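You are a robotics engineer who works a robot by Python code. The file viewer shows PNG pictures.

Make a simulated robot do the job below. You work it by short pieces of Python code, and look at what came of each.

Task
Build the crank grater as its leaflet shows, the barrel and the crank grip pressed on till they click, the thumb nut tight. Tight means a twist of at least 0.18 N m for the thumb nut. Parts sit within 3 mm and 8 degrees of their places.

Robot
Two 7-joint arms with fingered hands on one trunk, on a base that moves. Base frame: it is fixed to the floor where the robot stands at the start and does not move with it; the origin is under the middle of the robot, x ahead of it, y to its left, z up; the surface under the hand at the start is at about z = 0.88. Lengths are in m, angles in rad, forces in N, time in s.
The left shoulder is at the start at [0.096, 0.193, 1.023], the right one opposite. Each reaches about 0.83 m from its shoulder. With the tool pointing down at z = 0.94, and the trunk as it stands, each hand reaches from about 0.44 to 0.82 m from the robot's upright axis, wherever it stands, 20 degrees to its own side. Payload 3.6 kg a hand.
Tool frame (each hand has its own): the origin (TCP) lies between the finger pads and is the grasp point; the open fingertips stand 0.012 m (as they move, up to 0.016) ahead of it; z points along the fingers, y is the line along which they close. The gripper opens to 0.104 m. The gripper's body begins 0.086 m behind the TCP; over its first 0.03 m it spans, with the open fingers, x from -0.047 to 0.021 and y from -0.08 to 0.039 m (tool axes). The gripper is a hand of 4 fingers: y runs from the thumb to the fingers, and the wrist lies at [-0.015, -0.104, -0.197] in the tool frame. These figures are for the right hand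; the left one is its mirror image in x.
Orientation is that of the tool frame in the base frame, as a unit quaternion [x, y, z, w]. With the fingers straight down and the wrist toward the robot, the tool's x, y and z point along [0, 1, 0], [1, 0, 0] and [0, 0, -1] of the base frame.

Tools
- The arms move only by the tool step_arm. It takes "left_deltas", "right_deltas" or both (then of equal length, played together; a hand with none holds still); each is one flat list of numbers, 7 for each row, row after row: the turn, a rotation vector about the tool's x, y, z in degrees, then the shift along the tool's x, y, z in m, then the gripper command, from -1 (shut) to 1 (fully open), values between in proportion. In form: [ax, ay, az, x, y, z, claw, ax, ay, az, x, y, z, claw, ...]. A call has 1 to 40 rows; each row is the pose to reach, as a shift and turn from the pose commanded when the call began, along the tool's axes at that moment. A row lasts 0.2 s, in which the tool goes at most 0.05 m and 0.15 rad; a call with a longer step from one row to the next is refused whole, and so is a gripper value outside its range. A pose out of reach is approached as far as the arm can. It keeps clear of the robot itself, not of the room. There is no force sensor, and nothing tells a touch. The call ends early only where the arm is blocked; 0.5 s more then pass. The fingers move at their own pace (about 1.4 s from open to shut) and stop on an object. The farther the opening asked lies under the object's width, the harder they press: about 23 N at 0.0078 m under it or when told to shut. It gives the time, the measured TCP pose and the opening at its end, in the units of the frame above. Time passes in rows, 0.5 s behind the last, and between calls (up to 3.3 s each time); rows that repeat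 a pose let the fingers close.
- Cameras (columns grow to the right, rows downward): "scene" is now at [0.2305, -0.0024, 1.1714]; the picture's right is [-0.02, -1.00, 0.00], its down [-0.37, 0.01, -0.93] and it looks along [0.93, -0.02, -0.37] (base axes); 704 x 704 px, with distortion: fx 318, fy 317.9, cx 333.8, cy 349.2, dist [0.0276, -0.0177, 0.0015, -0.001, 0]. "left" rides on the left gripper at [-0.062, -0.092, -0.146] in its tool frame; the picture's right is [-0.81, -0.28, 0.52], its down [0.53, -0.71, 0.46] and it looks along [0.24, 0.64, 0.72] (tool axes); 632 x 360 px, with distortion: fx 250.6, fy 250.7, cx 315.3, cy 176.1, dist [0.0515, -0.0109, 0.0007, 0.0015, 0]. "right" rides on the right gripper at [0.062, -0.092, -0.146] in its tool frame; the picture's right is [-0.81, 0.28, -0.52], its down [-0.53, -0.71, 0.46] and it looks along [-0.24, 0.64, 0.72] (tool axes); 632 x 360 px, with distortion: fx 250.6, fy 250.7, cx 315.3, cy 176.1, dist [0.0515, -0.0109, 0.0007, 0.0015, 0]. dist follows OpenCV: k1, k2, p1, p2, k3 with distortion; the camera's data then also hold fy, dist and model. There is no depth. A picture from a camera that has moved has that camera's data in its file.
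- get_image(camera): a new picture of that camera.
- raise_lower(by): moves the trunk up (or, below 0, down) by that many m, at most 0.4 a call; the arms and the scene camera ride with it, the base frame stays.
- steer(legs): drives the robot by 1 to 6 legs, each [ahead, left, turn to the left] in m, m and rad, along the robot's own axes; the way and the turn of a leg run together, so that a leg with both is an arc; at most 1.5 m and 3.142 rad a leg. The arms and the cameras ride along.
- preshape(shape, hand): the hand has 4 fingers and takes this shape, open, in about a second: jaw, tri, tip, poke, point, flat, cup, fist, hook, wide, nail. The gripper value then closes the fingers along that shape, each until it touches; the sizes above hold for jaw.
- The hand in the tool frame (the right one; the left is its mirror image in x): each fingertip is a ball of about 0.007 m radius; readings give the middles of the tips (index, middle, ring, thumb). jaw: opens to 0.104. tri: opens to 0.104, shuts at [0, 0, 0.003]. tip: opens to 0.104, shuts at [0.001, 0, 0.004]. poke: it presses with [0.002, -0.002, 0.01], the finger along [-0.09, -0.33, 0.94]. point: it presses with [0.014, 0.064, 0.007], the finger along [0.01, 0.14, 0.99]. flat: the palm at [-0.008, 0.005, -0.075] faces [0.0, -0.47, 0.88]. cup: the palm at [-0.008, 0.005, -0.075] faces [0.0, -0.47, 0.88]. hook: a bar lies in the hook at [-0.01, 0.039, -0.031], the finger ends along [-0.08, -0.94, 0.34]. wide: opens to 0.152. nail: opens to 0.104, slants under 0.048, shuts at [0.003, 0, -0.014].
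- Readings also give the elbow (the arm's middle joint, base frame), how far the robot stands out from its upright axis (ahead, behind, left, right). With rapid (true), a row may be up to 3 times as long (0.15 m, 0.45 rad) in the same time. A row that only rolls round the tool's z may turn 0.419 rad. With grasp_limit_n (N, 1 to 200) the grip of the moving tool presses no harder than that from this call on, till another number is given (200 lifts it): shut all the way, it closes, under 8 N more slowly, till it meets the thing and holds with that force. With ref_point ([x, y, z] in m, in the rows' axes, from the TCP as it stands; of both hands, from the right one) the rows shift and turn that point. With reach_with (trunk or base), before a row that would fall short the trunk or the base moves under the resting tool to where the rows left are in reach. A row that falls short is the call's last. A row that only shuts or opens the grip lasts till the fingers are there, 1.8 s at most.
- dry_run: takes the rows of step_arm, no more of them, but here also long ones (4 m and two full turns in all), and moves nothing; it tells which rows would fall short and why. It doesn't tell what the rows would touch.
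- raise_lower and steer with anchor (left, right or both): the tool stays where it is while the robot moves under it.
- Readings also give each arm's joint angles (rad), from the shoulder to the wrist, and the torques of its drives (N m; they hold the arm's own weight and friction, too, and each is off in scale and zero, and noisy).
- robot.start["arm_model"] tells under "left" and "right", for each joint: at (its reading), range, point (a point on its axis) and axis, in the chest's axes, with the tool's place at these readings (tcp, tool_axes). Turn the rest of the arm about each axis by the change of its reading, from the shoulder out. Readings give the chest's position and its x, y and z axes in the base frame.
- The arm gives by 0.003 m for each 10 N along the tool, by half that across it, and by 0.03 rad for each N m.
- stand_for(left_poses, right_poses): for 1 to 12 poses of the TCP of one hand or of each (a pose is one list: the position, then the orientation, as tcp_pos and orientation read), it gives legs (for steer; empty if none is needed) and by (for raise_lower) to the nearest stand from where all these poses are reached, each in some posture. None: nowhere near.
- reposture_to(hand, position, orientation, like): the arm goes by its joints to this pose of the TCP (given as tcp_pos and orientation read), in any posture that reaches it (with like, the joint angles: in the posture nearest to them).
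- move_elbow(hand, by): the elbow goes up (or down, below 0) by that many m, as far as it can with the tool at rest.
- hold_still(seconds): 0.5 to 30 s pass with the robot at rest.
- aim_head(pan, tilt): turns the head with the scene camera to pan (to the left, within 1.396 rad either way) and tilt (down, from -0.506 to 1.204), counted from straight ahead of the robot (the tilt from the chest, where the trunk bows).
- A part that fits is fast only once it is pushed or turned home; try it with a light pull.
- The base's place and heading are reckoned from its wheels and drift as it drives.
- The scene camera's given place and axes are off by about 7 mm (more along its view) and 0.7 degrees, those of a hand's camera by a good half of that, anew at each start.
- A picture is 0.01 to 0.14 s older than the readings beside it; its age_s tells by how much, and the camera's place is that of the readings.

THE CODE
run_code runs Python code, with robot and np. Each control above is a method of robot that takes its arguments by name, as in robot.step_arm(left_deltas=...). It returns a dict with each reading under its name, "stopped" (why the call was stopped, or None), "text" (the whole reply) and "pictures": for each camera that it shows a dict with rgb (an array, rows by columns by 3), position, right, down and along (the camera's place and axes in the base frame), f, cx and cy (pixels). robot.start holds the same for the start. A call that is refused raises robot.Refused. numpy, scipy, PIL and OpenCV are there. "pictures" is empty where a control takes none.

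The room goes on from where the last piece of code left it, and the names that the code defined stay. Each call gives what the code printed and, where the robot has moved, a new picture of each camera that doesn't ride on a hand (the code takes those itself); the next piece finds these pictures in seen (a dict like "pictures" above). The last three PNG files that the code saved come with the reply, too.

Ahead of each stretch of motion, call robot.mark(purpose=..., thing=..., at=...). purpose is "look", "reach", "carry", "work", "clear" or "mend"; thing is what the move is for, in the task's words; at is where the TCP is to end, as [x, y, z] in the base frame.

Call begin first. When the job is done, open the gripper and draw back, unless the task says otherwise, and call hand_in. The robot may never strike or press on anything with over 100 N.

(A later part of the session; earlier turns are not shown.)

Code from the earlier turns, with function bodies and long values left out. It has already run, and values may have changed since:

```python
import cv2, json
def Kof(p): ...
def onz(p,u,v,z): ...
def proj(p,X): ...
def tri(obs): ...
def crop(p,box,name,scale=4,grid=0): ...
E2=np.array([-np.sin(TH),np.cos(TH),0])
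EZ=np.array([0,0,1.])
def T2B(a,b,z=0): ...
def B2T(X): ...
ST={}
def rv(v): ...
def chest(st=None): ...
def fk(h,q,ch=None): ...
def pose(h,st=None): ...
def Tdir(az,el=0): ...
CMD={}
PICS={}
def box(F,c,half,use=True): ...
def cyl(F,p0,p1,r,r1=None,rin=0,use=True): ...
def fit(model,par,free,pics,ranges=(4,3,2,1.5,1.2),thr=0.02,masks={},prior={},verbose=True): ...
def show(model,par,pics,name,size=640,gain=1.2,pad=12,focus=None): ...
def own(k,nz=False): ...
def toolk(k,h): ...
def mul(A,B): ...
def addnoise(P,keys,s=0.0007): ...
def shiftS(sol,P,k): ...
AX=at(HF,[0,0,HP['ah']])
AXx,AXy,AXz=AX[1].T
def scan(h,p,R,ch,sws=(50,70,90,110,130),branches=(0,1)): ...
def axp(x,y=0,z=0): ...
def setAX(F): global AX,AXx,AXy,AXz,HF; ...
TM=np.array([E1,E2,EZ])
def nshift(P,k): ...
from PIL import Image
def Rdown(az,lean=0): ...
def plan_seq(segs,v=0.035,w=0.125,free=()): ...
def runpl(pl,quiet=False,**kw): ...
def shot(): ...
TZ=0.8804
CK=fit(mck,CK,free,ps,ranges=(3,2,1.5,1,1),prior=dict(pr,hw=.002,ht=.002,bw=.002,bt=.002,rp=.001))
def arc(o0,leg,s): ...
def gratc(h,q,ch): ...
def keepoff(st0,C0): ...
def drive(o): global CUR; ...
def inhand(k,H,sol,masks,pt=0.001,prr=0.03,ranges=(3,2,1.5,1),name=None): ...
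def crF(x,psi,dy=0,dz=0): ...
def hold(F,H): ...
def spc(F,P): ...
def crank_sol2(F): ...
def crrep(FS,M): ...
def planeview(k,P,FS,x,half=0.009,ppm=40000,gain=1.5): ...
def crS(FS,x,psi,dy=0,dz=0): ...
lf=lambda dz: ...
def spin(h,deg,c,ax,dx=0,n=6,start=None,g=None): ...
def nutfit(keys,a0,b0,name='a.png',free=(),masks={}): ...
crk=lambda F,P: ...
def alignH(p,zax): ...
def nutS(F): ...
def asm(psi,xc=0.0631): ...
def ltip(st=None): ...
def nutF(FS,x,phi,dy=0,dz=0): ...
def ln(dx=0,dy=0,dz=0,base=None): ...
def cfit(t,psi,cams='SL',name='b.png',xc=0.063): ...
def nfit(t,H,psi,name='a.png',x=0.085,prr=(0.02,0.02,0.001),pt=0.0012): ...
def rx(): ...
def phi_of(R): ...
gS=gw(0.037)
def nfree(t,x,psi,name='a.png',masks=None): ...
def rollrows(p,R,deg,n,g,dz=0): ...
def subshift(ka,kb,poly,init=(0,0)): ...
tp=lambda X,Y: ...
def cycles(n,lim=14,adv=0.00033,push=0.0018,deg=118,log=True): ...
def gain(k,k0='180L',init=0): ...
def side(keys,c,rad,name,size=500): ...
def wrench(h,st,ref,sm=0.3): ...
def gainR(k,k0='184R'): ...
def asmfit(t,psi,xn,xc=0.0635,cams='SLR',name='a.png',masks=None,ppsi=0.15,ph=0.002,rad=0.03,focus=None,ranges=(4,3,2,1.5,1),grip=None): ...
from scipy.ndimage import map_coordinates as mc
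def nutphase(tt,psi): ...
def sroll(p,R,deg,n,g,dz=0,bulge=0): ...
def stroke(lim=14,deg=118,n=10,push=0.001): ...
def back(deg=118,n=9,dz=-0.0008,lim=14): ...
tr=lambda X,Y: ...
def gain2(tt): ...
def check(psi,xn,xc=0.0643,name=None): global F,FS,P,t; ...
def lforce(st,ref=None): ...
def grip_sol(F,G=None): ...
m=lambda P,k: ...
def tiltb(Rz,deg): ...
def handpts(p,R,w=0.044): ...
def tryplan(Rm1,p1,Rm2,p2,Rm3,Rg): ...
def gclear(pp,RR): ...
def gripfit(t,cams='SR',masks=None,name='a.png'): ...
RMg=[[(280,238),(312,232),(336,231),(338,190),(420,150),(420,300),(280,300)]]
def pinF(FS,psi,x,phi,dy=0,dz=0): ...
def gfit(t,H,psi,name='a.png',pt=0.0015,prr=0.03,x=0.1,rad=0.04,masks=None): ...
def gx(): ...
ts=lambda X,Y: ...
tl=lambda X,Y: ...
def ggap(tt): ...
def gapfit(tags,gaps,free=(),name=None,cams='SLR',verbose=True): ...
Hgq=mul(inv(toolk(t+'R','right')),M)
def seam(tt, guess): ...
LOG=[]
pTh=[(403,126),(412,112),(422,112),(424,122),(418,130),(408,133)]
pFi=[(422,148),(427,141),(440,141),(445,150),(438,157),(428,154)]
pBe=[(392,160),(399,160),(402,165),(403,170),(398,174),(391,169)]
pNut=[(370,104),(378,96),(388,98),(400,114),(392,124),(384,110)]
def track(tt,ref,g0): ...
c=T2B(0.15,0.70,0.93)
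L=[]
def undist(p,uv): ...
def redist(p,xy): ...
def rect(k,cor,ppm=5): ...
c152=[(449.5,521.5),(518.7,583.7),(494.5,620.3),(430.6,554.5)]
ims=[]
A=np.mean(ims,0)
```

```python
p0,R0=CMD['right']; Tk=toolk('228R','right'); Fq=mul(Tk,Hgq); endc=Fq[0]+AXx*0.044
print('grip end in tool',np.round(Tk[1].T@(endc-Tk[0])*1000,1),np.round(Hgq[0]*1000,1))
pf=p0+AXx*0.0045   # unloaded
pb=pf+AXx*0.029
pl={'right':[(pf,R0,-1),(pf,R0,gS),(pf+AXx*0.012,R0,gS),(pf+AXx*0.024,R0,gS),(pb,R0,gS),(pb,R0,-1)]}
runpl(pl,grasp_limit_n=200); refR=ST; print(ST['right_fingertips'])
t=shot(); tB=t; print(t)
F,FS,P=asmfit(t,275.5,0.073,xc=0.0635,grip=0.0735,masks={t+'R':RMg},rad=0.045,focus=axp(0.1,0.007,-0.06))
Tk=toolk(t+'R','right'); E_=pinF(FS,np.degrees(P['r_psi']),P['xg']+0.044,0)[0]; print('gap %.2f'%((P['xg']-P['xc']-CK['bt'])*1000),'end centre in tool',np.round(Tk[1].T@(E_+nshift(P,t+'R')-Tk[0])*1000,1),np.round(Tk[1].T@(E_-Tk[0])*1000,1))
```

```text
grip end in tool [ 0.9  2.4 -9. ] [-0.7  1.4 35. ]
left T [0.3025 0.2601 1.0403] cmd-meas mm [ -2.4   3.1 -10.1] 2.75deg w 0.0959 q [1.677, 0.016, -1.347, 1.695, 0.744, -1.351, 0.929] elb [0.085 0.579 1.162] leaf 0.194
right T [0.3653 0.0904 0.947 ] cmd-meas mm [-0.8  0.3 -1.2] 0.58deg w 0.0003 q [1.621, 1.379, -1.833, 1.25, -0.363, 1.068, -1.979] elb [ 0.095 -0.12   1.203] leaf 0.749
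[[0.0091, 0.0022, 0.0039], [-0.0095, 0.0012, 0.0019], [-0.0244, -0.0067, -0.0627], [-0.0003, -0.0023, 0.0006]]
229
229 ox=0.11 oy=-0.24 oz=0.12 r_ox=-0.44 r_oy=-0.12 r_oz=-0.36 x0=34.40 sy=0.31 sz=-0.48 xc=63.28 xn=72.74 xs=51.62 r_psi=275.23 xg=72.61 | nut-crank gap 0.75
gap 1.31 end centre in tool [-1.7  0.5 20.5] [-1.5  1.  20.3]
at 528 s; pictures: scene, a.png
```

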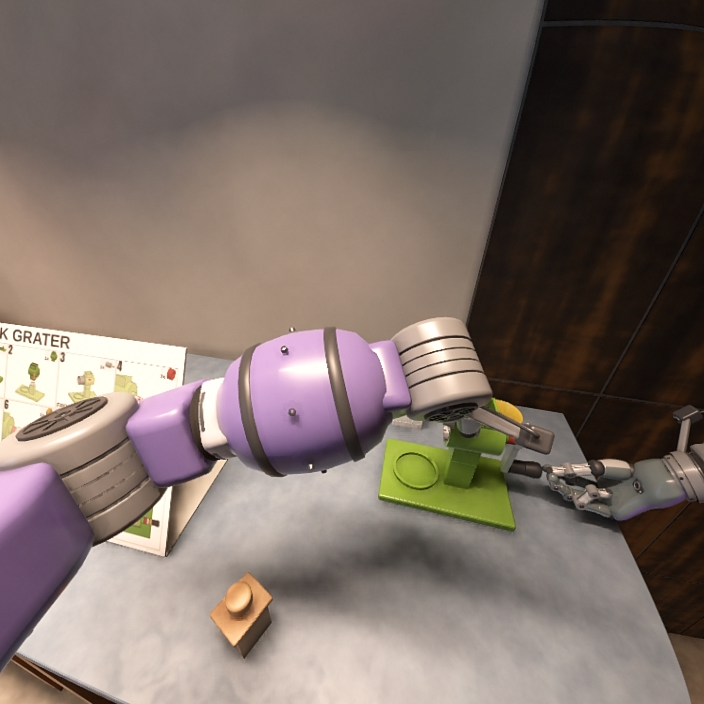

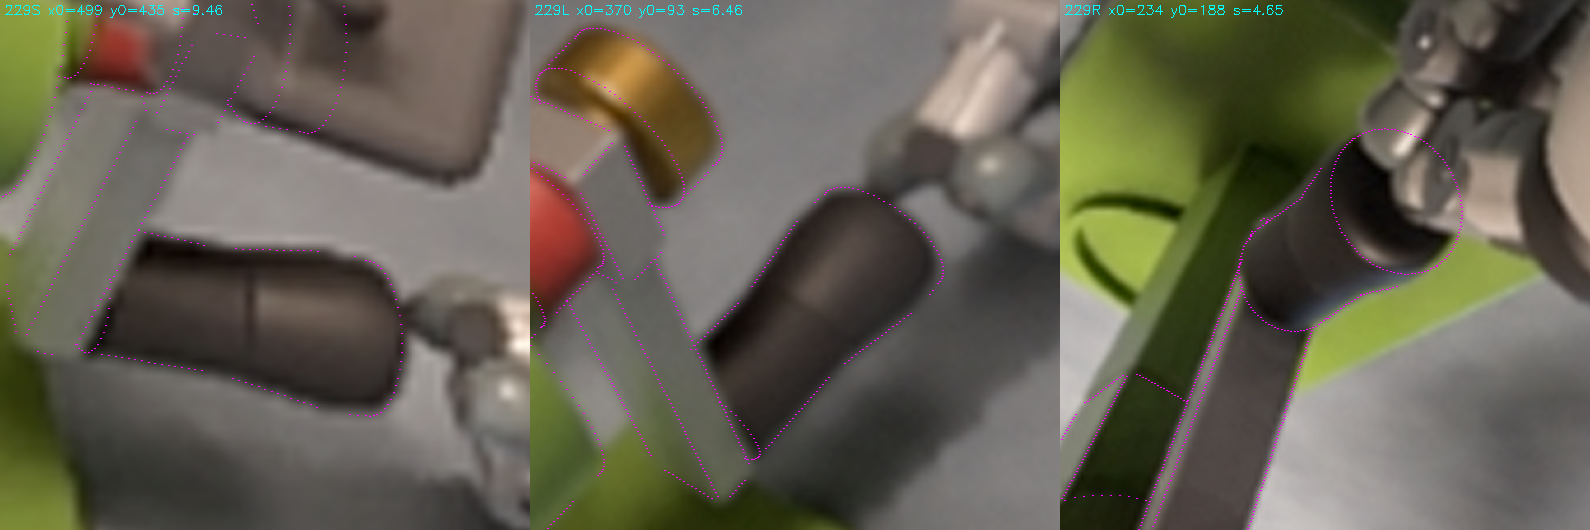

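```python
tl2=lambda X,Y:(370+(X-530)/6.46,93+Y/6.46)
pGr=[tl2(735,290),tl2(790,200),tl2(830,190),tl2(850,230),tl2(900,300),tl2(860,350),tl2(810,360)]; pBe2=[tl2(665,430),tl2(720,430),tl2(740,470),tl2(745,495),tl2(715,520),tl2(665,480)]
def gtrack(tt):
    ea=np.array([0.62,-0.66]); best_=None
    for i0 in (0,-2,-4):
        b,r1=subshift(tB+'L',tt+'L',pBe2,init=ea*i0)
        if best_ is None or r1<best_[1]: best_=(b,r1)
    b,r1=best_; g,r2=subshift(tB+'L',tt+'L',pGr,init=b); return 'grip-bar %.2f  bar %s rms %.1f %.1f'%((g-b)@ea/(ea@ea),np.round(b,2),r1,r2)
p0,R0=CMD['right']; p0=p0+R0@np.array([-0.0015,0.0005,0])
runpl(plan_seq([dict(right=[(p0-AXx*0.009,R0,-1)],left=[ln(0,-0.001,-0.006)],n=2),dict(right=[(p0-AXx*0.024,R0,-1)],left=[ln(0,-0.002,-0.010)],n=4)]),quiet=True,grasp_limit_n=200)
for i in range(4):
    f=wrench('right',ST,refR)[0]; t=shot(); print(t,f,np.round(AX[1].T@(pose('right')[0]-AX[0])*1000,1),ST['right_grip_width'],'left',ltip(),lforce(ST),gtrack(t))
    if f[0]<-33 or i==3: break
    p0,R0=CMD['right']; runpl({'right':[(p0-AXx*0.003,R0,-1),(p0-AXx*0.006,R0,-1)]},quiet=True,grasp_limit_n=200)
side([tB+'S',t+'S',tB+'L',t+'L',tB+'R',t+'R'],axp(0.1,0.007,-0.065),0.045,'b.png',size=450); print(ST['right_fingertips'])
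```

```text
230 [-16.1   5.3   0.9] [127.2   3.8 -70.4] 0.0003 left [ 2.1  0.9 30.2] [  4.4  -1.9 -26.2] grip-bar 1.59  bar [-2.49  2.74] rms 12.5 22.1
231 [-22.7   6.6   2.4] [126.6   3.1 -73.4] 0.0003 left [ 4.1  2.6 30.8] [  5.3  -1.5 -27.8] grip-bar 0.40  bar [-1.31  3.8 ] rms 13.9 22.2
232 [-28.9   8.    3.2] [125.5   4.2 -74.6] 0.0003 left [ 4.3  1.3 29.3] [  4.4  -4.1 -29.4] grip-bar -0.39  bar [-3.18  7.22] rms 11.2 22.0
233 [-30.1   8.7   4. ] [119.8   3.4 -75.2] 0.0003 left [ 1.1  0.9 29.8] [  5.3  -4.7 -29.8] grip-bar -0.22  bar [-4.16  2.68] rms 14.8 20.0
[[0.0113, -0.0008, 0.0024], [-0.0088, 0.0017, 0.0004], [-0.0252, -0.004, -0.0664], [0.0007, 0.0033, -0.0004]]
at 533 s; pictures: scene, b.png
```

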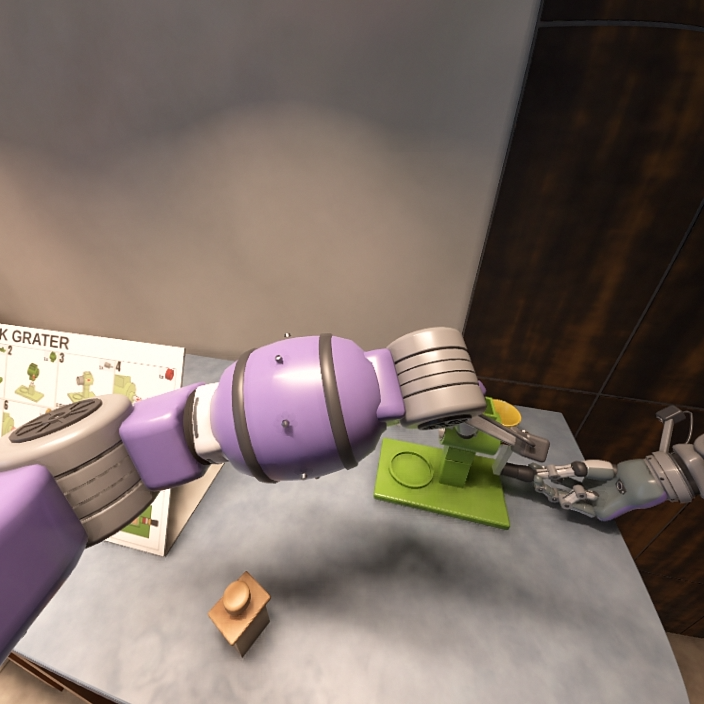

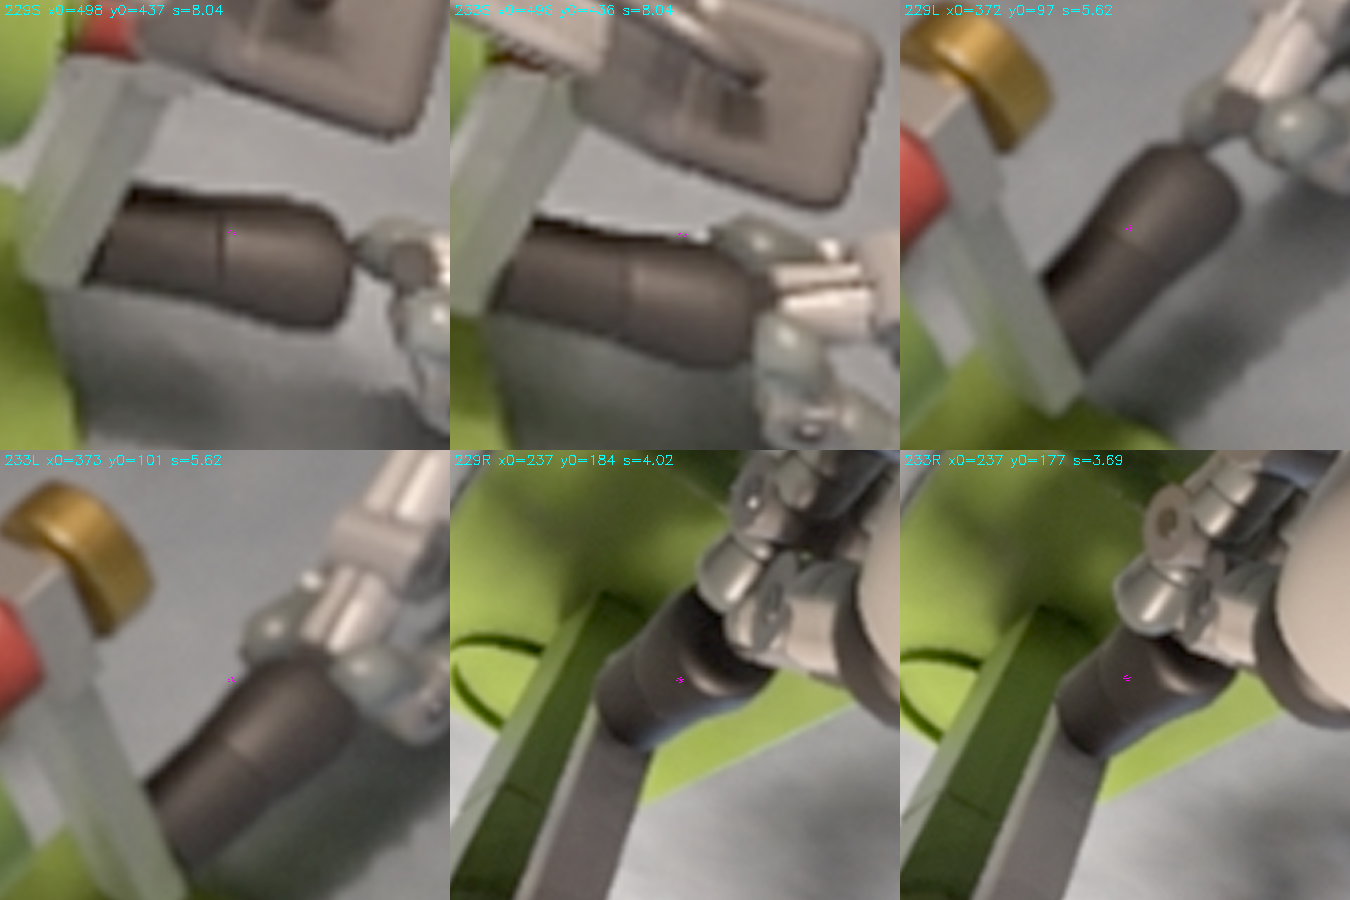

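```python
p0,R0=CMD['right']
runpl(plan_seq([dict(right=[(p0+AXx*0.036,R0,-1)],left=[ln(-0.002,0.002,0.010)],n=7)]),grasp_limit_n=200); print(wrench('right',ST,refR)[0],lforce(ST))
t=shot(); print(t)
F,FS,P=asmfit(t,273,0.073,xc=0.0635,grip=0.0735,masks={t+'R':RMg},rad=0.045,focus=axp(0.095,0.005,-0.06),ph=0.005,ranges=(6,5,4,3,2,1.5,1))
print('gap %.2f'%((P['xg']-P['xc']-CK['bt'])*1000))
side([tB+'S',t+'S',tB+'L',t+'L',tB+'R',t+'R'],axp(0.09,0.005,-0.065),0.04,'b.png',size=450)
```

```text
left T [0.3048 0.2631 1.0419] cmd-meas mm [ -4.8   2.1 -11.7] 3.15deg w 0.0961 q [1.686, 0.028, -1.353, 1.702, 0.745, -1.339, 0.939] elb [0.085 0.582 1.166] leaf 0.194
right T [0.3631 0.0956 0.9469] cmd-meas mm [-0.2  1.2 -1.6] 0.49deg w 0.0003 q [1.669, 1.381, -1.888, 1.276, -0.354, 1.045, -1.977] elb [ 0.095 -0.121  1.207] leaf 0.745
[ 0.4 -0.6  1.1] [  1.5  -4.2 -19.5]
234
234 ox=-1.48 oy=4.18 oz=0.63 r_ox=0.40 r_oy=0.09 r_oz=-1.72 x0=33.65 sy=0.27 sz=-0.26 xc=62.78 xn=72.31 xs=51.47 r_psi=273.14 xg=72.13 | nut-crank gap 0.82
gap 1.32
at 535 s; pictures: scene, a.png, b.png
```

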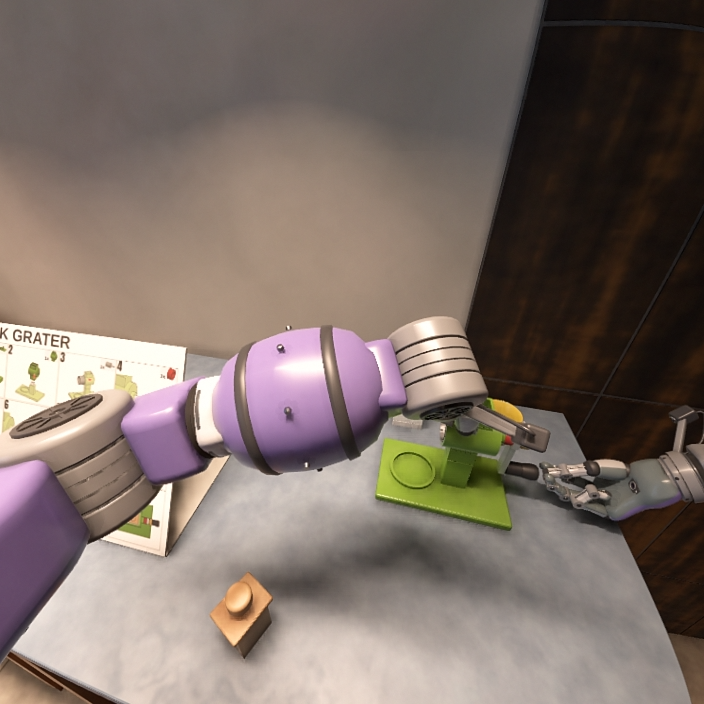

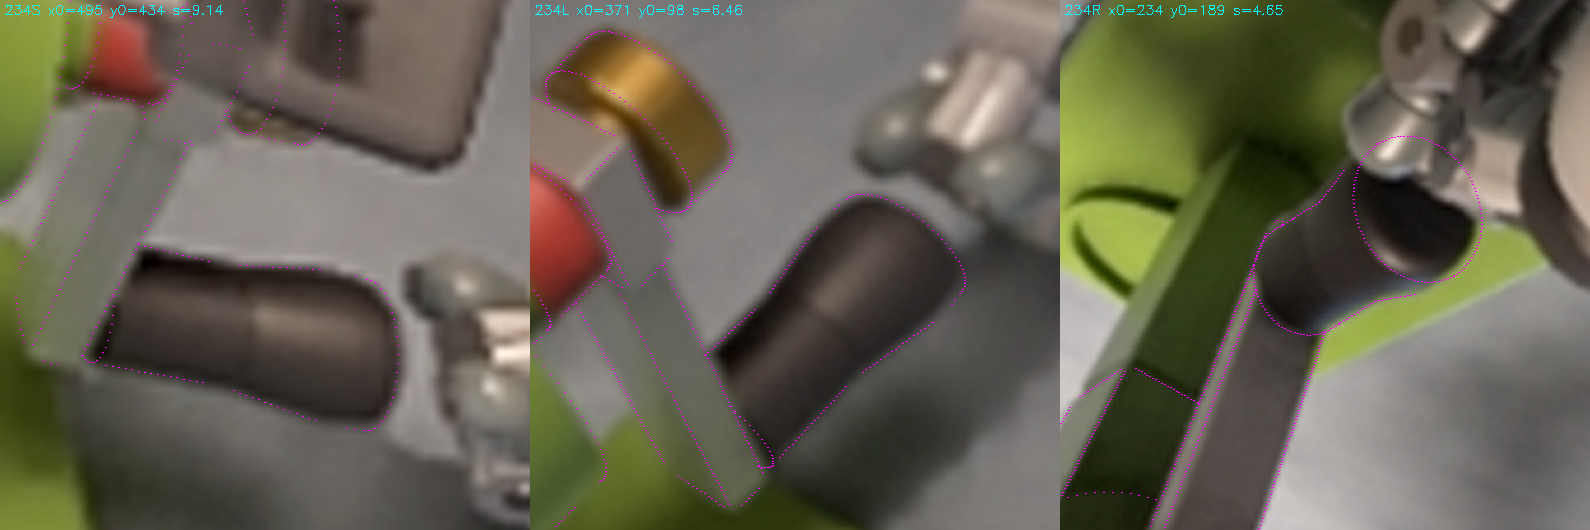

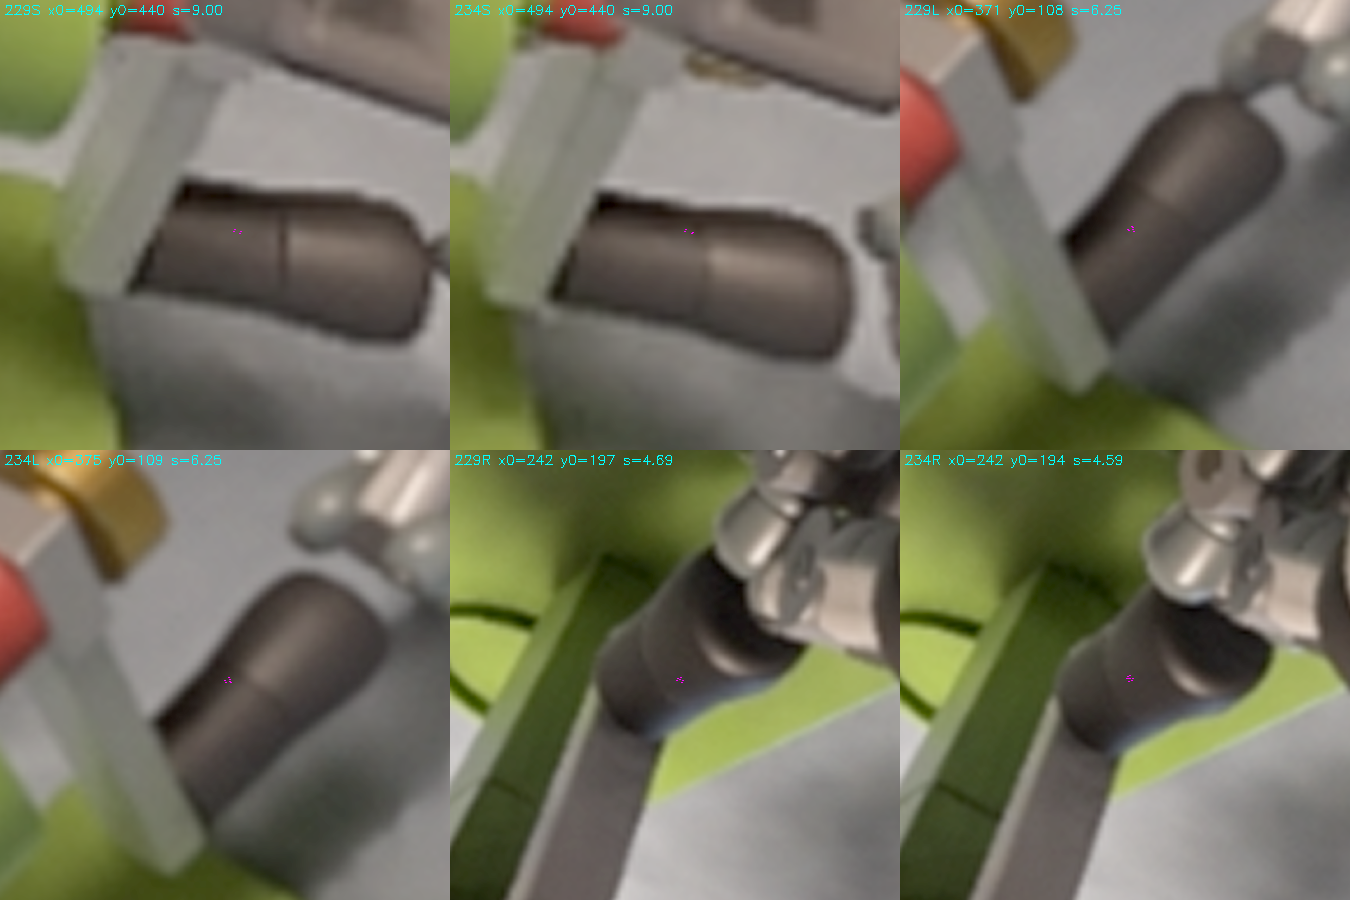

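```python
setAX(F); PA=dict(P); print('housing up axis tilt (a,b) deg',np.round(np.degrees(TM@AXz)[:2],2))
side(['172R','166R','152R','201S','172L','194R'],T2B(0.535,0.322,0.915),0.06,'b.png',size=500)
```

```text
AX [0.3558 0.2323 1.0171] dir [-1.02 -0.2 ]
housing up axis tilt (a,b) deg [-0.82 -0.18]
at 535 s; pictures: b.png
```

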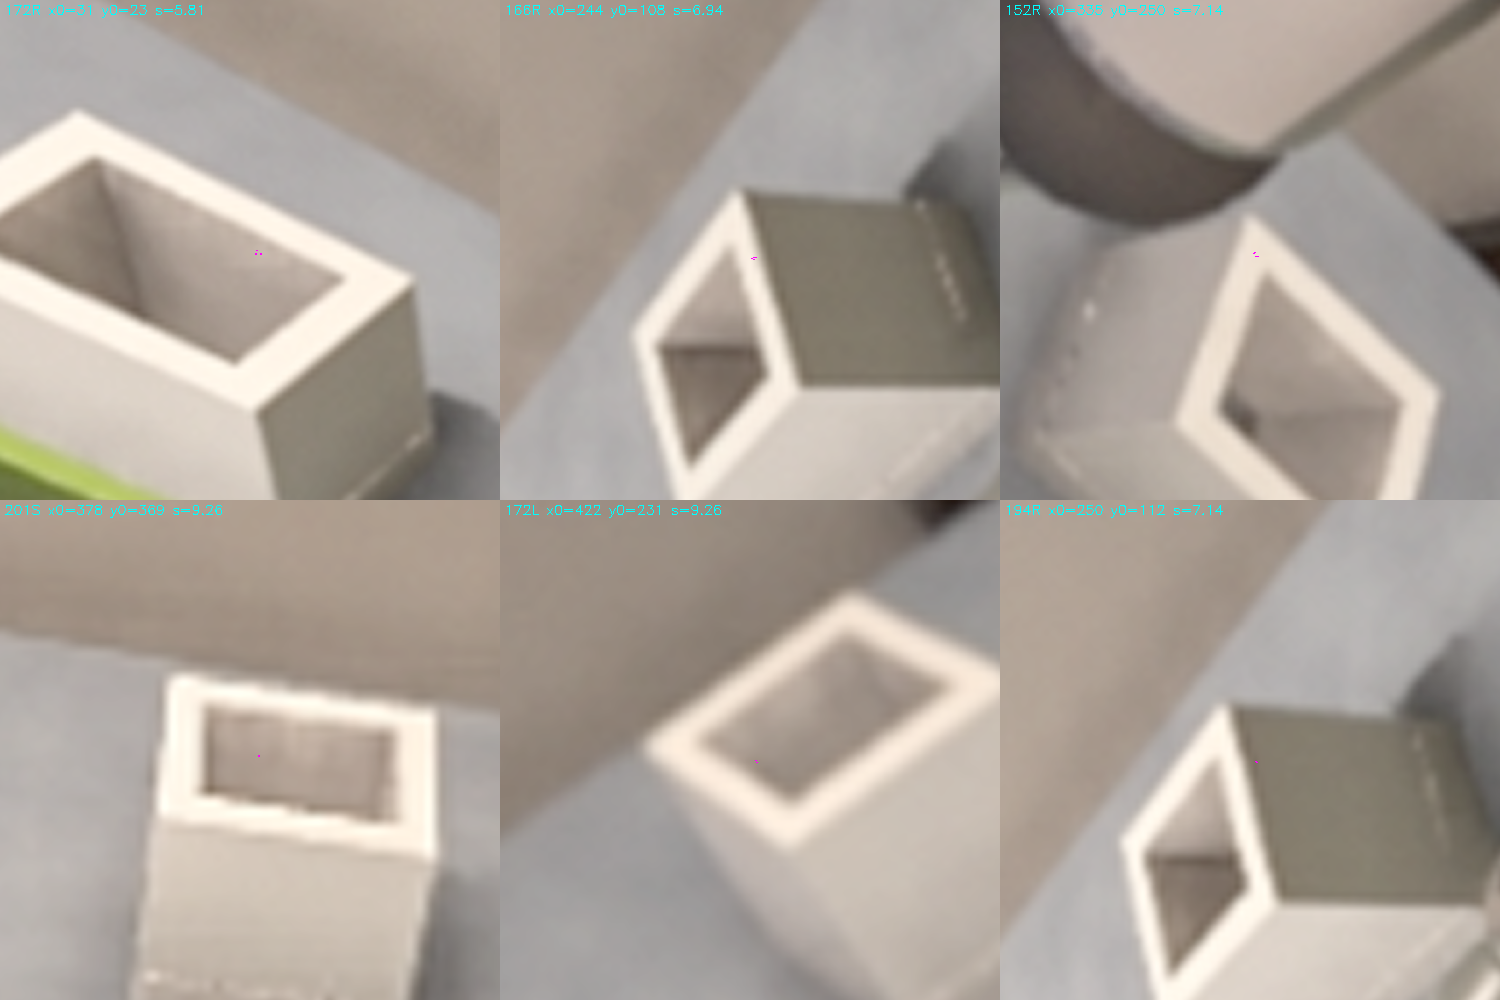

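```python
def zF(a,b,az,z=TZ): return (T2B(a,b,z),np.array([Tdir(az),Tdir(az+90),EZ]).T)
HO=dict(a=0.497,b=0.316,r_az=np.radians(-90),lx=0.058,ly=0.048,H=0.066,ix=0.044,iy=0.035)
def hop_sol(F,Q=None,inner=True):
    Q=Q or HO; s=[box(F,[0,0,Q['H']/2],[Q['lx']/2,Q['ly']/2,Q['H']/2])]
    if inner: s.append(box(F,[0,0,Q['H']+0.0001],[Q['ix']/2,Q['iy']/2,0.00005],use=[1,3,6,7]))
    return s
X,e_=tri([(own('172R'),31+258/5.81-.5,23+410/5.81-.5),(own('201S'),378+437/9.26-.5,369+358/9.26-.5)]); print(B2T(X),e_)
xT=B2T(X); HO.update(a=xT[0]+0.024,b=xT[1]+0.029,H=xT[2]-TZ)
keys=['172R','194R','201S','172S','172L']; Q,fr,pr=addnoise(dict(HO),keys,0.0015)
m=lambda P,k:shiftS(hop_sol(zF(P['a'],P['b'],np.degrees(P['r_az'])),P),P,k); ps={k:own(k) for k in keys}
Q=fit(m,Q,list(Q),ps,ranges=(5,4,3,2,1.5,1),prior=pr,thr=0.015,masks={'172R':[[(0,85),(50,100),(90,120),(90,200),(0,200)]]}); show(m,Q,ps,'b.png',size=450)
HO={k:Q[k] for k in HO}
```

```text
[0.4796 0.2841 0.9396] [array([0., 0.]), array([-0., -0.])]
a=501.93(0.90)  b=314.53(0.72)  r_az=-88.90(0.19)  lx=60.37(0.21)  ly=50.36(0.24)  H=60.78(0.29)  ix=43.61(0.30)  iy=33.31(0.29)  n_172Rx=0.56(0.86)  n_172Ry=-0.46(0.88)  n_172Rz=0.30(0.95)  n_194Rx=-1.31(0.87)  n_194Ry=0.76(1.10)  n_194Rz=0.61(0.70)  n_201Sx=0.43(1.14)  n_201Sy=0.35(0.76)  n_201Sz=0.15(1.04)  n_172Sx=0.45(1.16)  n_172Sy=0.05(0.75)  n_172Sz=0.51(0.95)  n_172Lx=-0.17(1.13)  n_172Ly=-0.68(0.77)  n_172Lz=0.01(0.97)
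    172R 210 / 250 med 0.09    194R 128 / 129 med 0.16    201S 99 / 99 med 0.14    172S 113 / 113 med 0.15    172L 118 / 119 med 0.19
at 535 s; pictures: b.png
```

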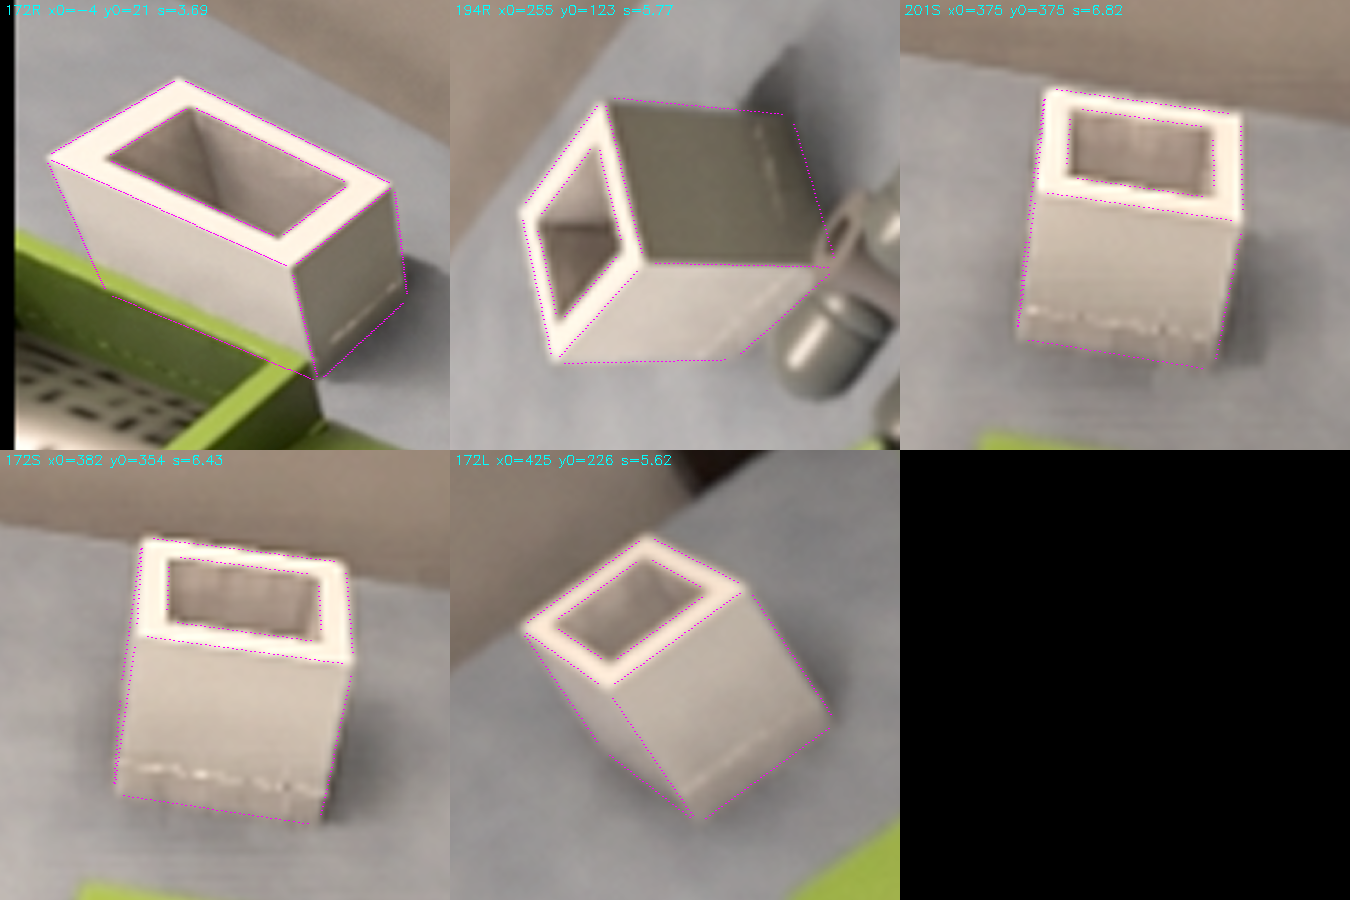

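```python
CU=dict(a=0.548,b=0.135,r0=0.030,r1=0.035,H=0.048,ri=0.032)
def cup_sol(F,Q=None):
    Q=Q or CU; return [cyl(F,[0,0,0],[0,0,Q['H']],Q['r0'],Q['r1'],use=[0,1,4,5]),cyl(F,[0,0,Q['H']],[0,0,Q['H']+0.0001],Q['ri'],use=[1])]
X,e_=tri([(own('172R'),205,143.5),(own('166R'),349.5,73)]); xT=B2T(X); print(xT,e_); CU.update(a=xT[0],b=xT[1],H=xT[2]-TZ)
keys=['172R','194R','187R']; Q,fr,pr=addnoise(dict(CU),keys,0.001)
m=lambda P,k:shiftS(cup_sol(zF(P['a'],P['b'],0),P),P,k); ps={k:own(k) for k in keys}
Q=fit(m,Q,list(Q),ps,ranges=(6,5,4,3,2,1.5,1),prior=pr,thr=0.015); show(m,Q,ps,'b.png',size=500); CU={k:Q[k] for k in CU}
side(['234S','172S','199R','146S','141S','0S'] if '0S' in PICS else ['234S','172S','199R','146S','197R','178R'],T2B(0.075,0.495,0.93),0.065,'a.png',size=480)
```

```text
[0.5043 0.1363 0.9302] [array([ 0.7, -0.6]), array([0.6, 1.2])]
a=500.15(0.75)  b=135.84(0.64)  r0=31.21(0.22)  r1=36.01(0.11)  H=64.16(0.40)  ri=36.01(0.12)  n_172Rx=0.37(0.66)  n_172Ry=-0.09(0.64)  n_172Rz=0.76(0.81)  n_194Rx=-0.54(0.63)  n_194Ry=0.29(0.63)  n_194Rz=-0.66(0.59)  n_187Rx=0.13(0.63)  n_187Ry=-0.22(0.63)  n_187Rz=-0.39(0.59)
    172R 187 / 193 med 0.25    194R 235 / 259 med 0.25    187R 225 / 253 med 0.22
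at 535 s; pictures: b.png, a.png
```

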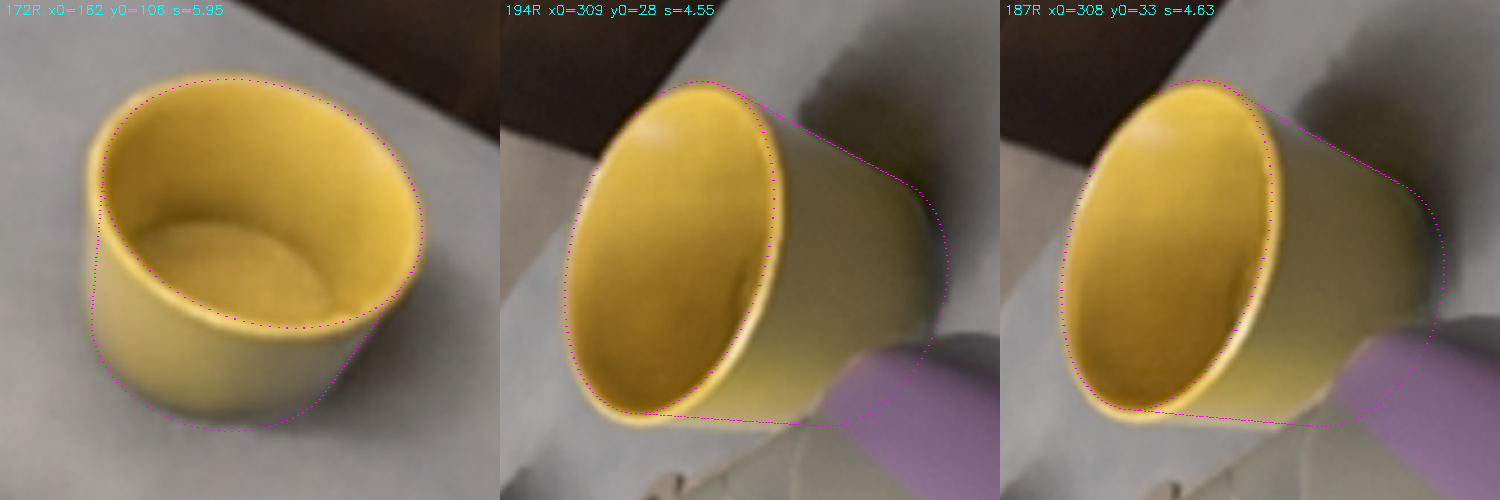

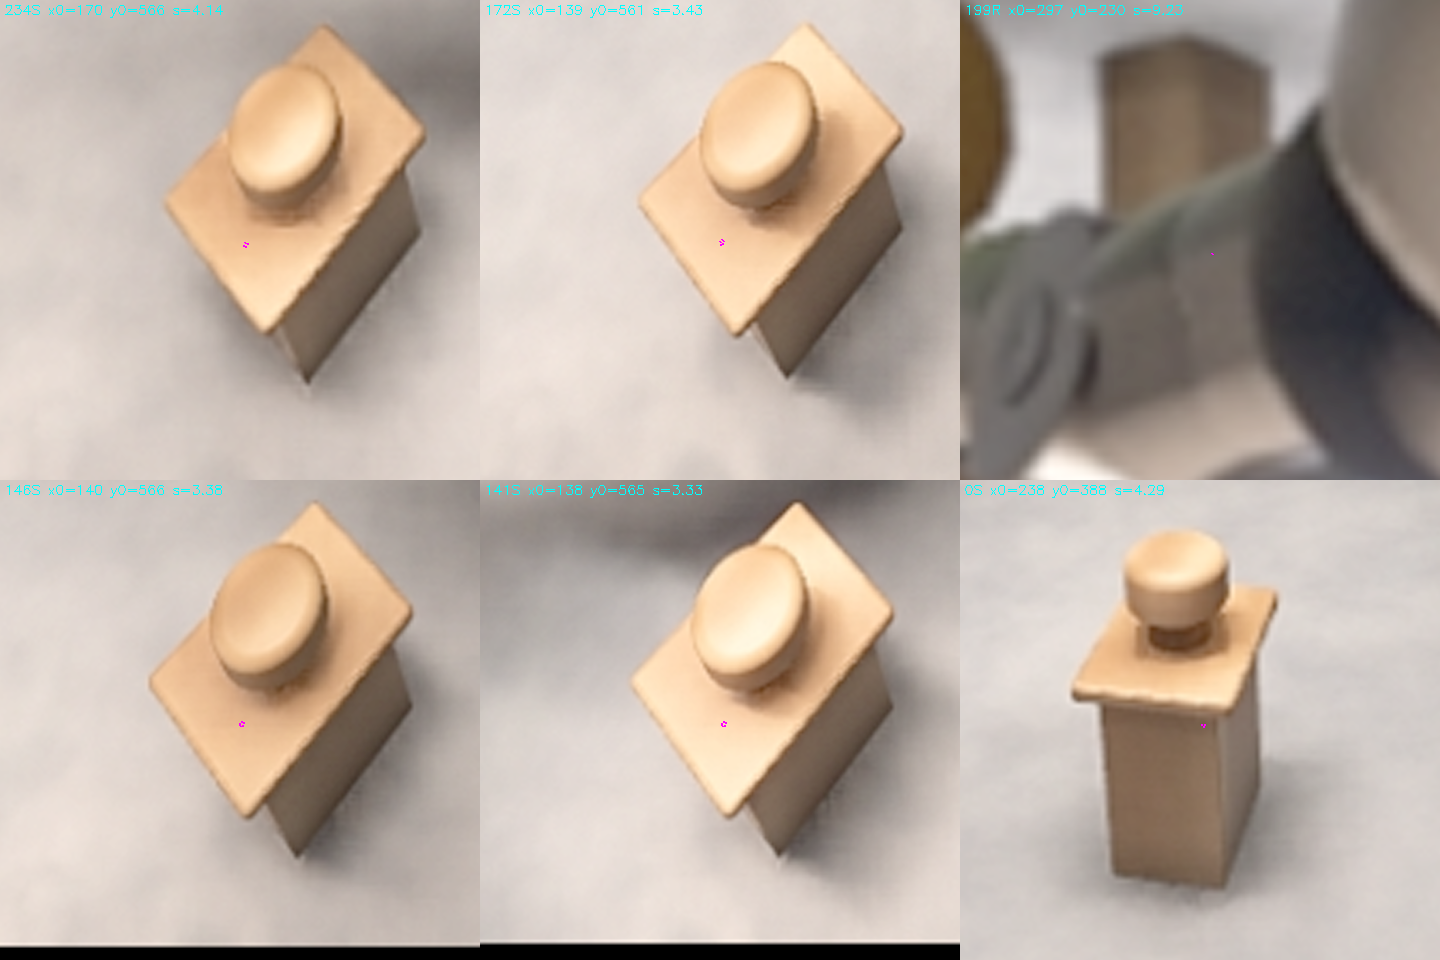

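```python
PU=dict(a=0.098,b=0.492,r_az=np.radians(-30),lx=0.042,ly=0.032,h=0.064,fx=0.054,fy=0.044,ft=0.004,kr=0.014,k0=0.076,k1=0.089)
def pus_sol(F,Q=None):
    Q=Q or PU
    return [box(F,[0,0,Q['h']/2],[Q['lx']/2,Q['ly']/2,Q['h']/2]),box(F,[0,0,Q['h']+Q['ft']/2],[Q['fx']/2,Q['fy']/2,Q['ft']/2]),cyl(F,[0,0,Q['h']],[0,0,Q['k0']],0.008,use=[4,5]),cyl(F,[0,0,Q['k0']],[0,0,Q['k1']],Q['kr'],use=[0,1,4,5])]
p=own('234S'); cs=[B2T(onz(p,170+X/4.14-.5,566+Y/4.14-.5,TZ+0.067)) for X,Y in((323,24),(425,135),(268,334),(164,202))]; print(np.round(cs,4))
c=np.mean(cs,0); d=cs[0]+cs[1]-cs[2]-cs[3]; PU.update(a=c[0],b=c[1],r_az=np.arctan2(d[1],d[0])); print(PU)
ps={k:own(k) for k in ['234S','172S','0S']}; Q,fr,pr=addnoise(dict(PU),list(ps),0.001)
for a_ in 'xyz': pr['n_0S'+a_]=0.01
x0=B2T(onz(ps['0S'],238+(1175-960)/4.29,388+(650-480)/4.29,TZ+0.068)); dd=T2B(x0[0],x0[1],0)-T2B(c[0],c[1],0); print(dd); Q['n_0Sx'],Q['n_0Sy']=dd[:2]
m=lambda P,k:shiftS(pus_sol(zF(P['a'],P['b'],np.degrees(P['r_az'])),P),P,k)
Q=fit(m,Q,list(Q),ps,ranges=(6,5,4,3,2,1.5,1),prior=pr,thr=0.015); show(m,Q,ps,'b.png',size=520); PU={k:Q[k] for k in PU}
```

```text
[[0.1221 0.4935 0.9474]
 [0.104  0.4539 0.9474]
 [0.0562 0.4751 0.9474]
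 [0.0739 0.5149 0.9474]]
{'a': np.float64(0.0890426405005346), 'b': np.float64(0.4843438406984164), 'r_az': np.float64(-0.4183913159355008), 'lx': 0.042, 'ly': 0.032, 'h': 0.064, 'fx': 0.054, 'fy': 0.044, 'ft': 0.004, 'kr': 0.014, 'k0': 0.076, 'k1': 0.089}
[-0.0077  0.0147  0.    ]
a=89.19(0.73)  b=484.70(0.74)  r_az=-23.82(0.15)  lx=42.77(0.21)  ly=32.29(0.22)  h=67.08(0.32)  fx=53.99(0.16)  fy=43.94(0.14)  ft=0.06(0.20)  kr=13.78(0.07)  k0=72.49(0.48)  k1=91.54(0.35)  n_234Sx=0.13(0.71)  n_234Sy=0.25(0.72)  n_234Sz=-0.52(0.86)  n_172Sx=-0.19(0.71)  n_172Sy=-0.23(0.72)  n_172Sz=0.66(0.80)  n_0Sx=-2.58(1.31)  n_0Sy=13.76(0.76)  n_0Sz=1.88(1.00)
    234S 299 / 344 med 0.20    172S 356 / 430 med 0.19    0S 243 / 257 med 0.24
at 535 s; pictures: b.png
```

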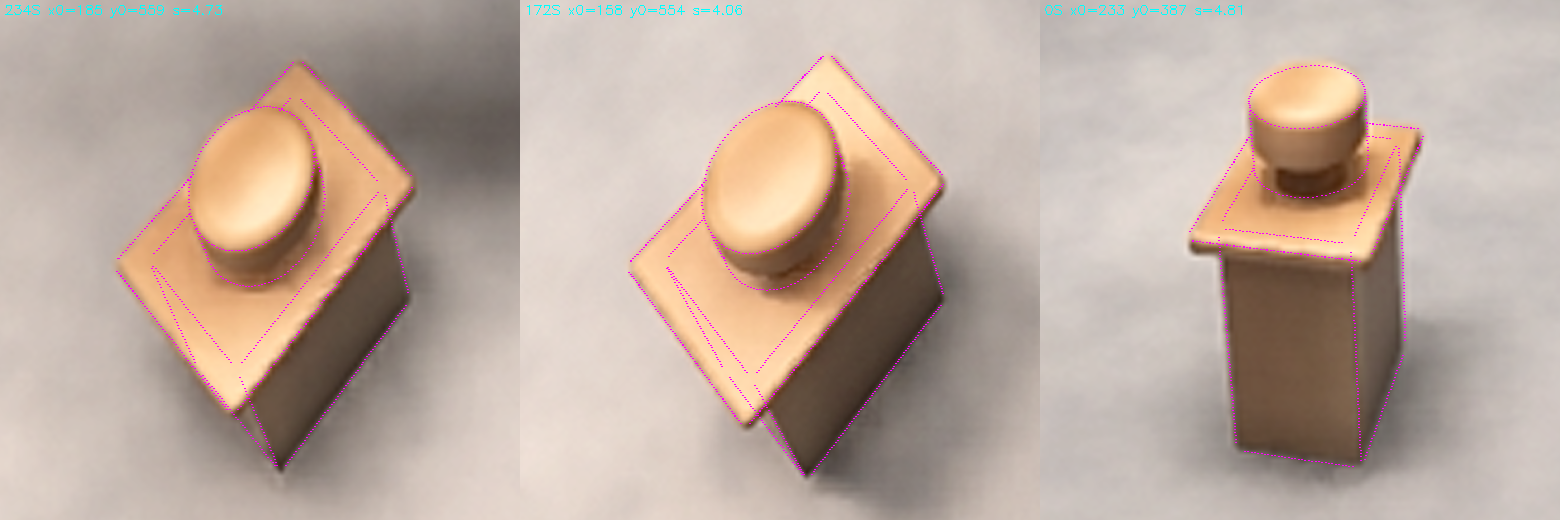

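```python
PU.update(h=0.064,ft=0.004,k0=0.077,k1=0.0915); CU.update(r1=0.0375,ri=0.035)
ch=chest(); print('L shoulder',B2T(fk('left',np.array(ST['left_joint angles']),ch)[2][1]))
def opts(h,pp,RR,ch=ch,sws=(60,90,120)):
    return [(sw,br,np.round(q,1).tolist(),np.round(B2T(pts[3]),2).tolist()) for sw,br,q,ok,pts in scan(h,pp,RR,ch,sws=sws,branches=(0,) if h=='right' else (1,)) if ok]
col=axp(0,0,0.0497)
print('R hopper pick',opts('right',T2B(HO['a'],HO['b'],0.928),Rdown(1)))
print('R hopper place',opts('right',col+[0,0,0.06],Rdown(-1)))
for az in (40,55,70,85): print('R pusher pick',az,opts('right',T2B(PU['a'],PU['b'],0.968),Rdown(az))); print('   place',opts('right',col+[0,0,0.15],Rdown(az-67)))
for az in (-60,-40,-20): print('L pusher pick',az,opts('left',T2B(PU['a'],PU['b'],0.968),Rdown(az))); print('   place',opts('left',col+[0,0,0.15],Rdown(az-67)),opts('left',col+[0,0,0.15],Rdown(az+113)))
print('L hopper pick',opts('left',T2B(HO['a'],HO['b'],0.928),Rdown(1)))
def tiltx(R,deg): return R@rv([0,np.radians(-deg),0])
Rcp=tiltx(Rdown(0),32); print(np.round(TM@Rcp[:,2],2))
print('R cup place',opts('right',axp(-0.0674,0,-0.07),Rcp))
for az in (40,60,80): print('R cup pick',az,opts('right',T2B(CU['a'],CU['b'],0.932),tiltx(Rdown(az),32)))
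```

```text
L shoulder [-0.2086  0.5     1.238 ]
R hopper pick [(60, 0, [1.4, 0.5, -0.9, 1.3, -2.6, 1.3, -2.2], [0.2, 0.09, 1.1]), (90, 0, [1.7, 0.6, -1.6, 1.3, -2.3, 1.1, -2.0], [0.22, 0.07, 1.18]), (120, 0, [2.1, 0.5, -2.2, 1.3, -2.0, 0.8, -1.7], [0.23, 0.1, 1.25])]
R hopper place [(60, 0, [1.5, 0.9, -0.7, 2.1, -2.3, 1.9, -2.0], [0.18, -0.02, 1.17]), (90, 0, [2.2, 1.1, -1.6, 2.1, -2.0, 1.5, -1.8], [0.16, -0.05, 1.29]), (120, 0, [2.9, 0.9, -2.5, 2.1, -1.8, 1.1, -1.6], [0.13, -0.03, 1.4])]
R pusher pick 40 [(60, 0, [1.3, 0.2, -1.4, 2.3, -2.7, 1.9, -1.8], [0.18, 0.18, 1.07]), (90, 0, [1.8, 0.2, -1.8, 2.3, -2.4, 1.6, -1.4], [0.22, 0.2, 1.2]), (120, 0, [2.3, 0.1, -2.1, 2.3, -2.3, 1.3, -1.0], [0.2, 0.25, 1.32])]
   place [(90, 0, [2.4, 0.9, -1.5, 1.9, -1.8, 1.9, -1.5], [0.18, -0.0, 1.33]), (120, 0, [2.9, 0.7, -2.3, 1.9, -1.5, 1.5, -1.4], [0.13, 0.01, 1.43])]
R pusher pick 55 [(60, 0, [1.3, 0.3, -1.4, 2.3, -2.6, 1.7, -2.1], [0.18, 0.16, 1.07]), (90, 0, [1.8, 0.3, -1.8, 2.3, -2.5, 1.4, -1.6], [0.23, 0.17, 1.2]), (120, 0, [2.3, 0.1, -2.1, 2.3, -2.4, 1.1, -1.3], [0.21, 0.22, 1.32])]
   place [(90, 0, [2.4, 1.0, -1.6, 1.9, -1.8, 1.8, -1.7], [0.17, -0.03, 1.33]), (120, 0, [3.0, 0.8, -2.3, 1.9, -1.6, 1.4, -1.7], [0.12, -0.02, 1.43])]
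R pusher pick 70 [(60, 0, [1.3, 0.4, -1.3, 2.3, -2.5, 1.5, -2.3], [0.18, 0.13, 1.07]), (90, 0, [1.8, 0.4, -1.7, 2.3, -2.4, 1.2, -2.0], [0.23, 0.14, 1.2]), (120, 0, [2.3, 0.2, -2.1, 2.3, -2.5, 0.9, -1.5], [0.22, 0.19, 1.32])]
   place [(60, 0, [1.8, 0.9, -0.8, 2.0, -2.1, 2.0, -2.1], [0.2, -0.01, 1.23]), (90, 0, [2.5, 1.0, -1.7, 2.0, -1.8, 1.6, -2.0], [0.15, -0.05, 1.33]), (120, 0, [3.0, 0.9, -2.3, 2.0, -1.6, 1.3, -1.9], [0.11, -0.04, 1.41])]
R pusher pick 85 [(60, 0, [1.3, 0.4, -1.2, 2.3, -2.3, 1.4, -2.7], [0.18, 0.12, 1.07]), (90, 0, [1.8, 0.5, -1.7, 2.3, -2.3, 1.0, -2.3], [0.23, 0.12, 1.2]), (120, 0, [2.3, 0.3, -2.2, 2.3, -2.4, 0.6, -1.9], [0.22, 0.17, 1.32])]
   place [(60, 0, [1.8, 1.0, -0.8, 1.9, -1.9, 1.8, -2.4], [0.19, -0.03, 1.23]), (90, 0, [2.6, 1.1, -1.8, 1.9, -1.7, 1.4, -2.3], [0.14, -0.06, 1.33]), (120, 0, [3.0, 1.0, -2.3, 1.9, -1.5, 1.2, -2.3], [0.11, -0.06, 1.39])]
L pusher pick -60 [(60, 1, [0.9, 0.9, -0.7, 2.4, 1.3, -1.3, -0.2], [-0.16, 0.76, 1.07]), (90, 1, [1.7, 1.1, -1.6, 2.4, 1.4, -0.8, -0.1], [-0.14, 0.8, 1.19]), (120, 1, [2.4, 0.9, -2.5, 2.4, 1.4, -0.4, 0.0], [-0.09, 0.78, 1.32])]
   place [] []
L pusher pick -40 [(60, 1, [0.9, 0.9, -0.7, 2.5, 1.0, -1.3, 0.2], [-0.17, 0.76, 1.06]), (90, 1, [1.7, 1.1, -1.6, 2.5, 1.0, -0.9, 0.5], [-0.14, 0.8, 1.19]), (120, 1, [2.4, 0.9, -2.5, 2.5, 0.7, -0.5, 1.0], [-0.09, 0.78, 1.32])]
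   place [] []
L pusher pick -20 []
   place [] []
L hopper pick []
[ 0.   -0.53 -0.85]
R cup place [(90, 0, [1.7, 0.5, -1.7, 1.7, -2.5, 1.9, -1.8], [0.23, 0.11, 1.18]), (120, 0, [2.1, 0.4, -2.2, 1.7, -2.1, 1.6, -1.5], [0.23, 0.15, 1.28])]
R cup pick 40 [(90, 0, [1.5, 1.1, -1.4, 1.6, -2.5, 0.9, -2.8], [0.16, -0.06, 1.17]), (120, 0, [2.2, 1.0, -2.3, 1.6, -2.5, 0.6, -2.4], [0.18, -0.03, 1.26])]
R cup pick 60 [(60, 0, [0.9, 0.9, -0.4, 1.5, -2.3, 0.9, 2.5], [0.12, -0.05, 1.08]), (90, 0, [1.4, 1.1, -1.3, 1.5, -2.2, 0.6, 2.9], [0.14, -0.08, 1.17]), (120, 0, [2.2, 1.1, -2.4, 1.5, -2.3, 0.3, -2.9], [0.17, -0.05, 1.26])]
R cup pick 80 [(60, 0, [0.9, 0.9, -0.4, 1.4, -1.8, 0.9, 1.9], [0.12, -0.05, 1.09]), (90, 0, [1.4, 1.2, -1.2, 1.4, -1.4, 0.6, 1.9], [0.14, -0.08, 1.17]), (120, 0, [2.1, 1.1, -2.3, 1.4, -0.7, 0.3, 1.5], [0.16, -0.06, 1.25])]
at 535 s; pictures: none, as the robot has not moved
```

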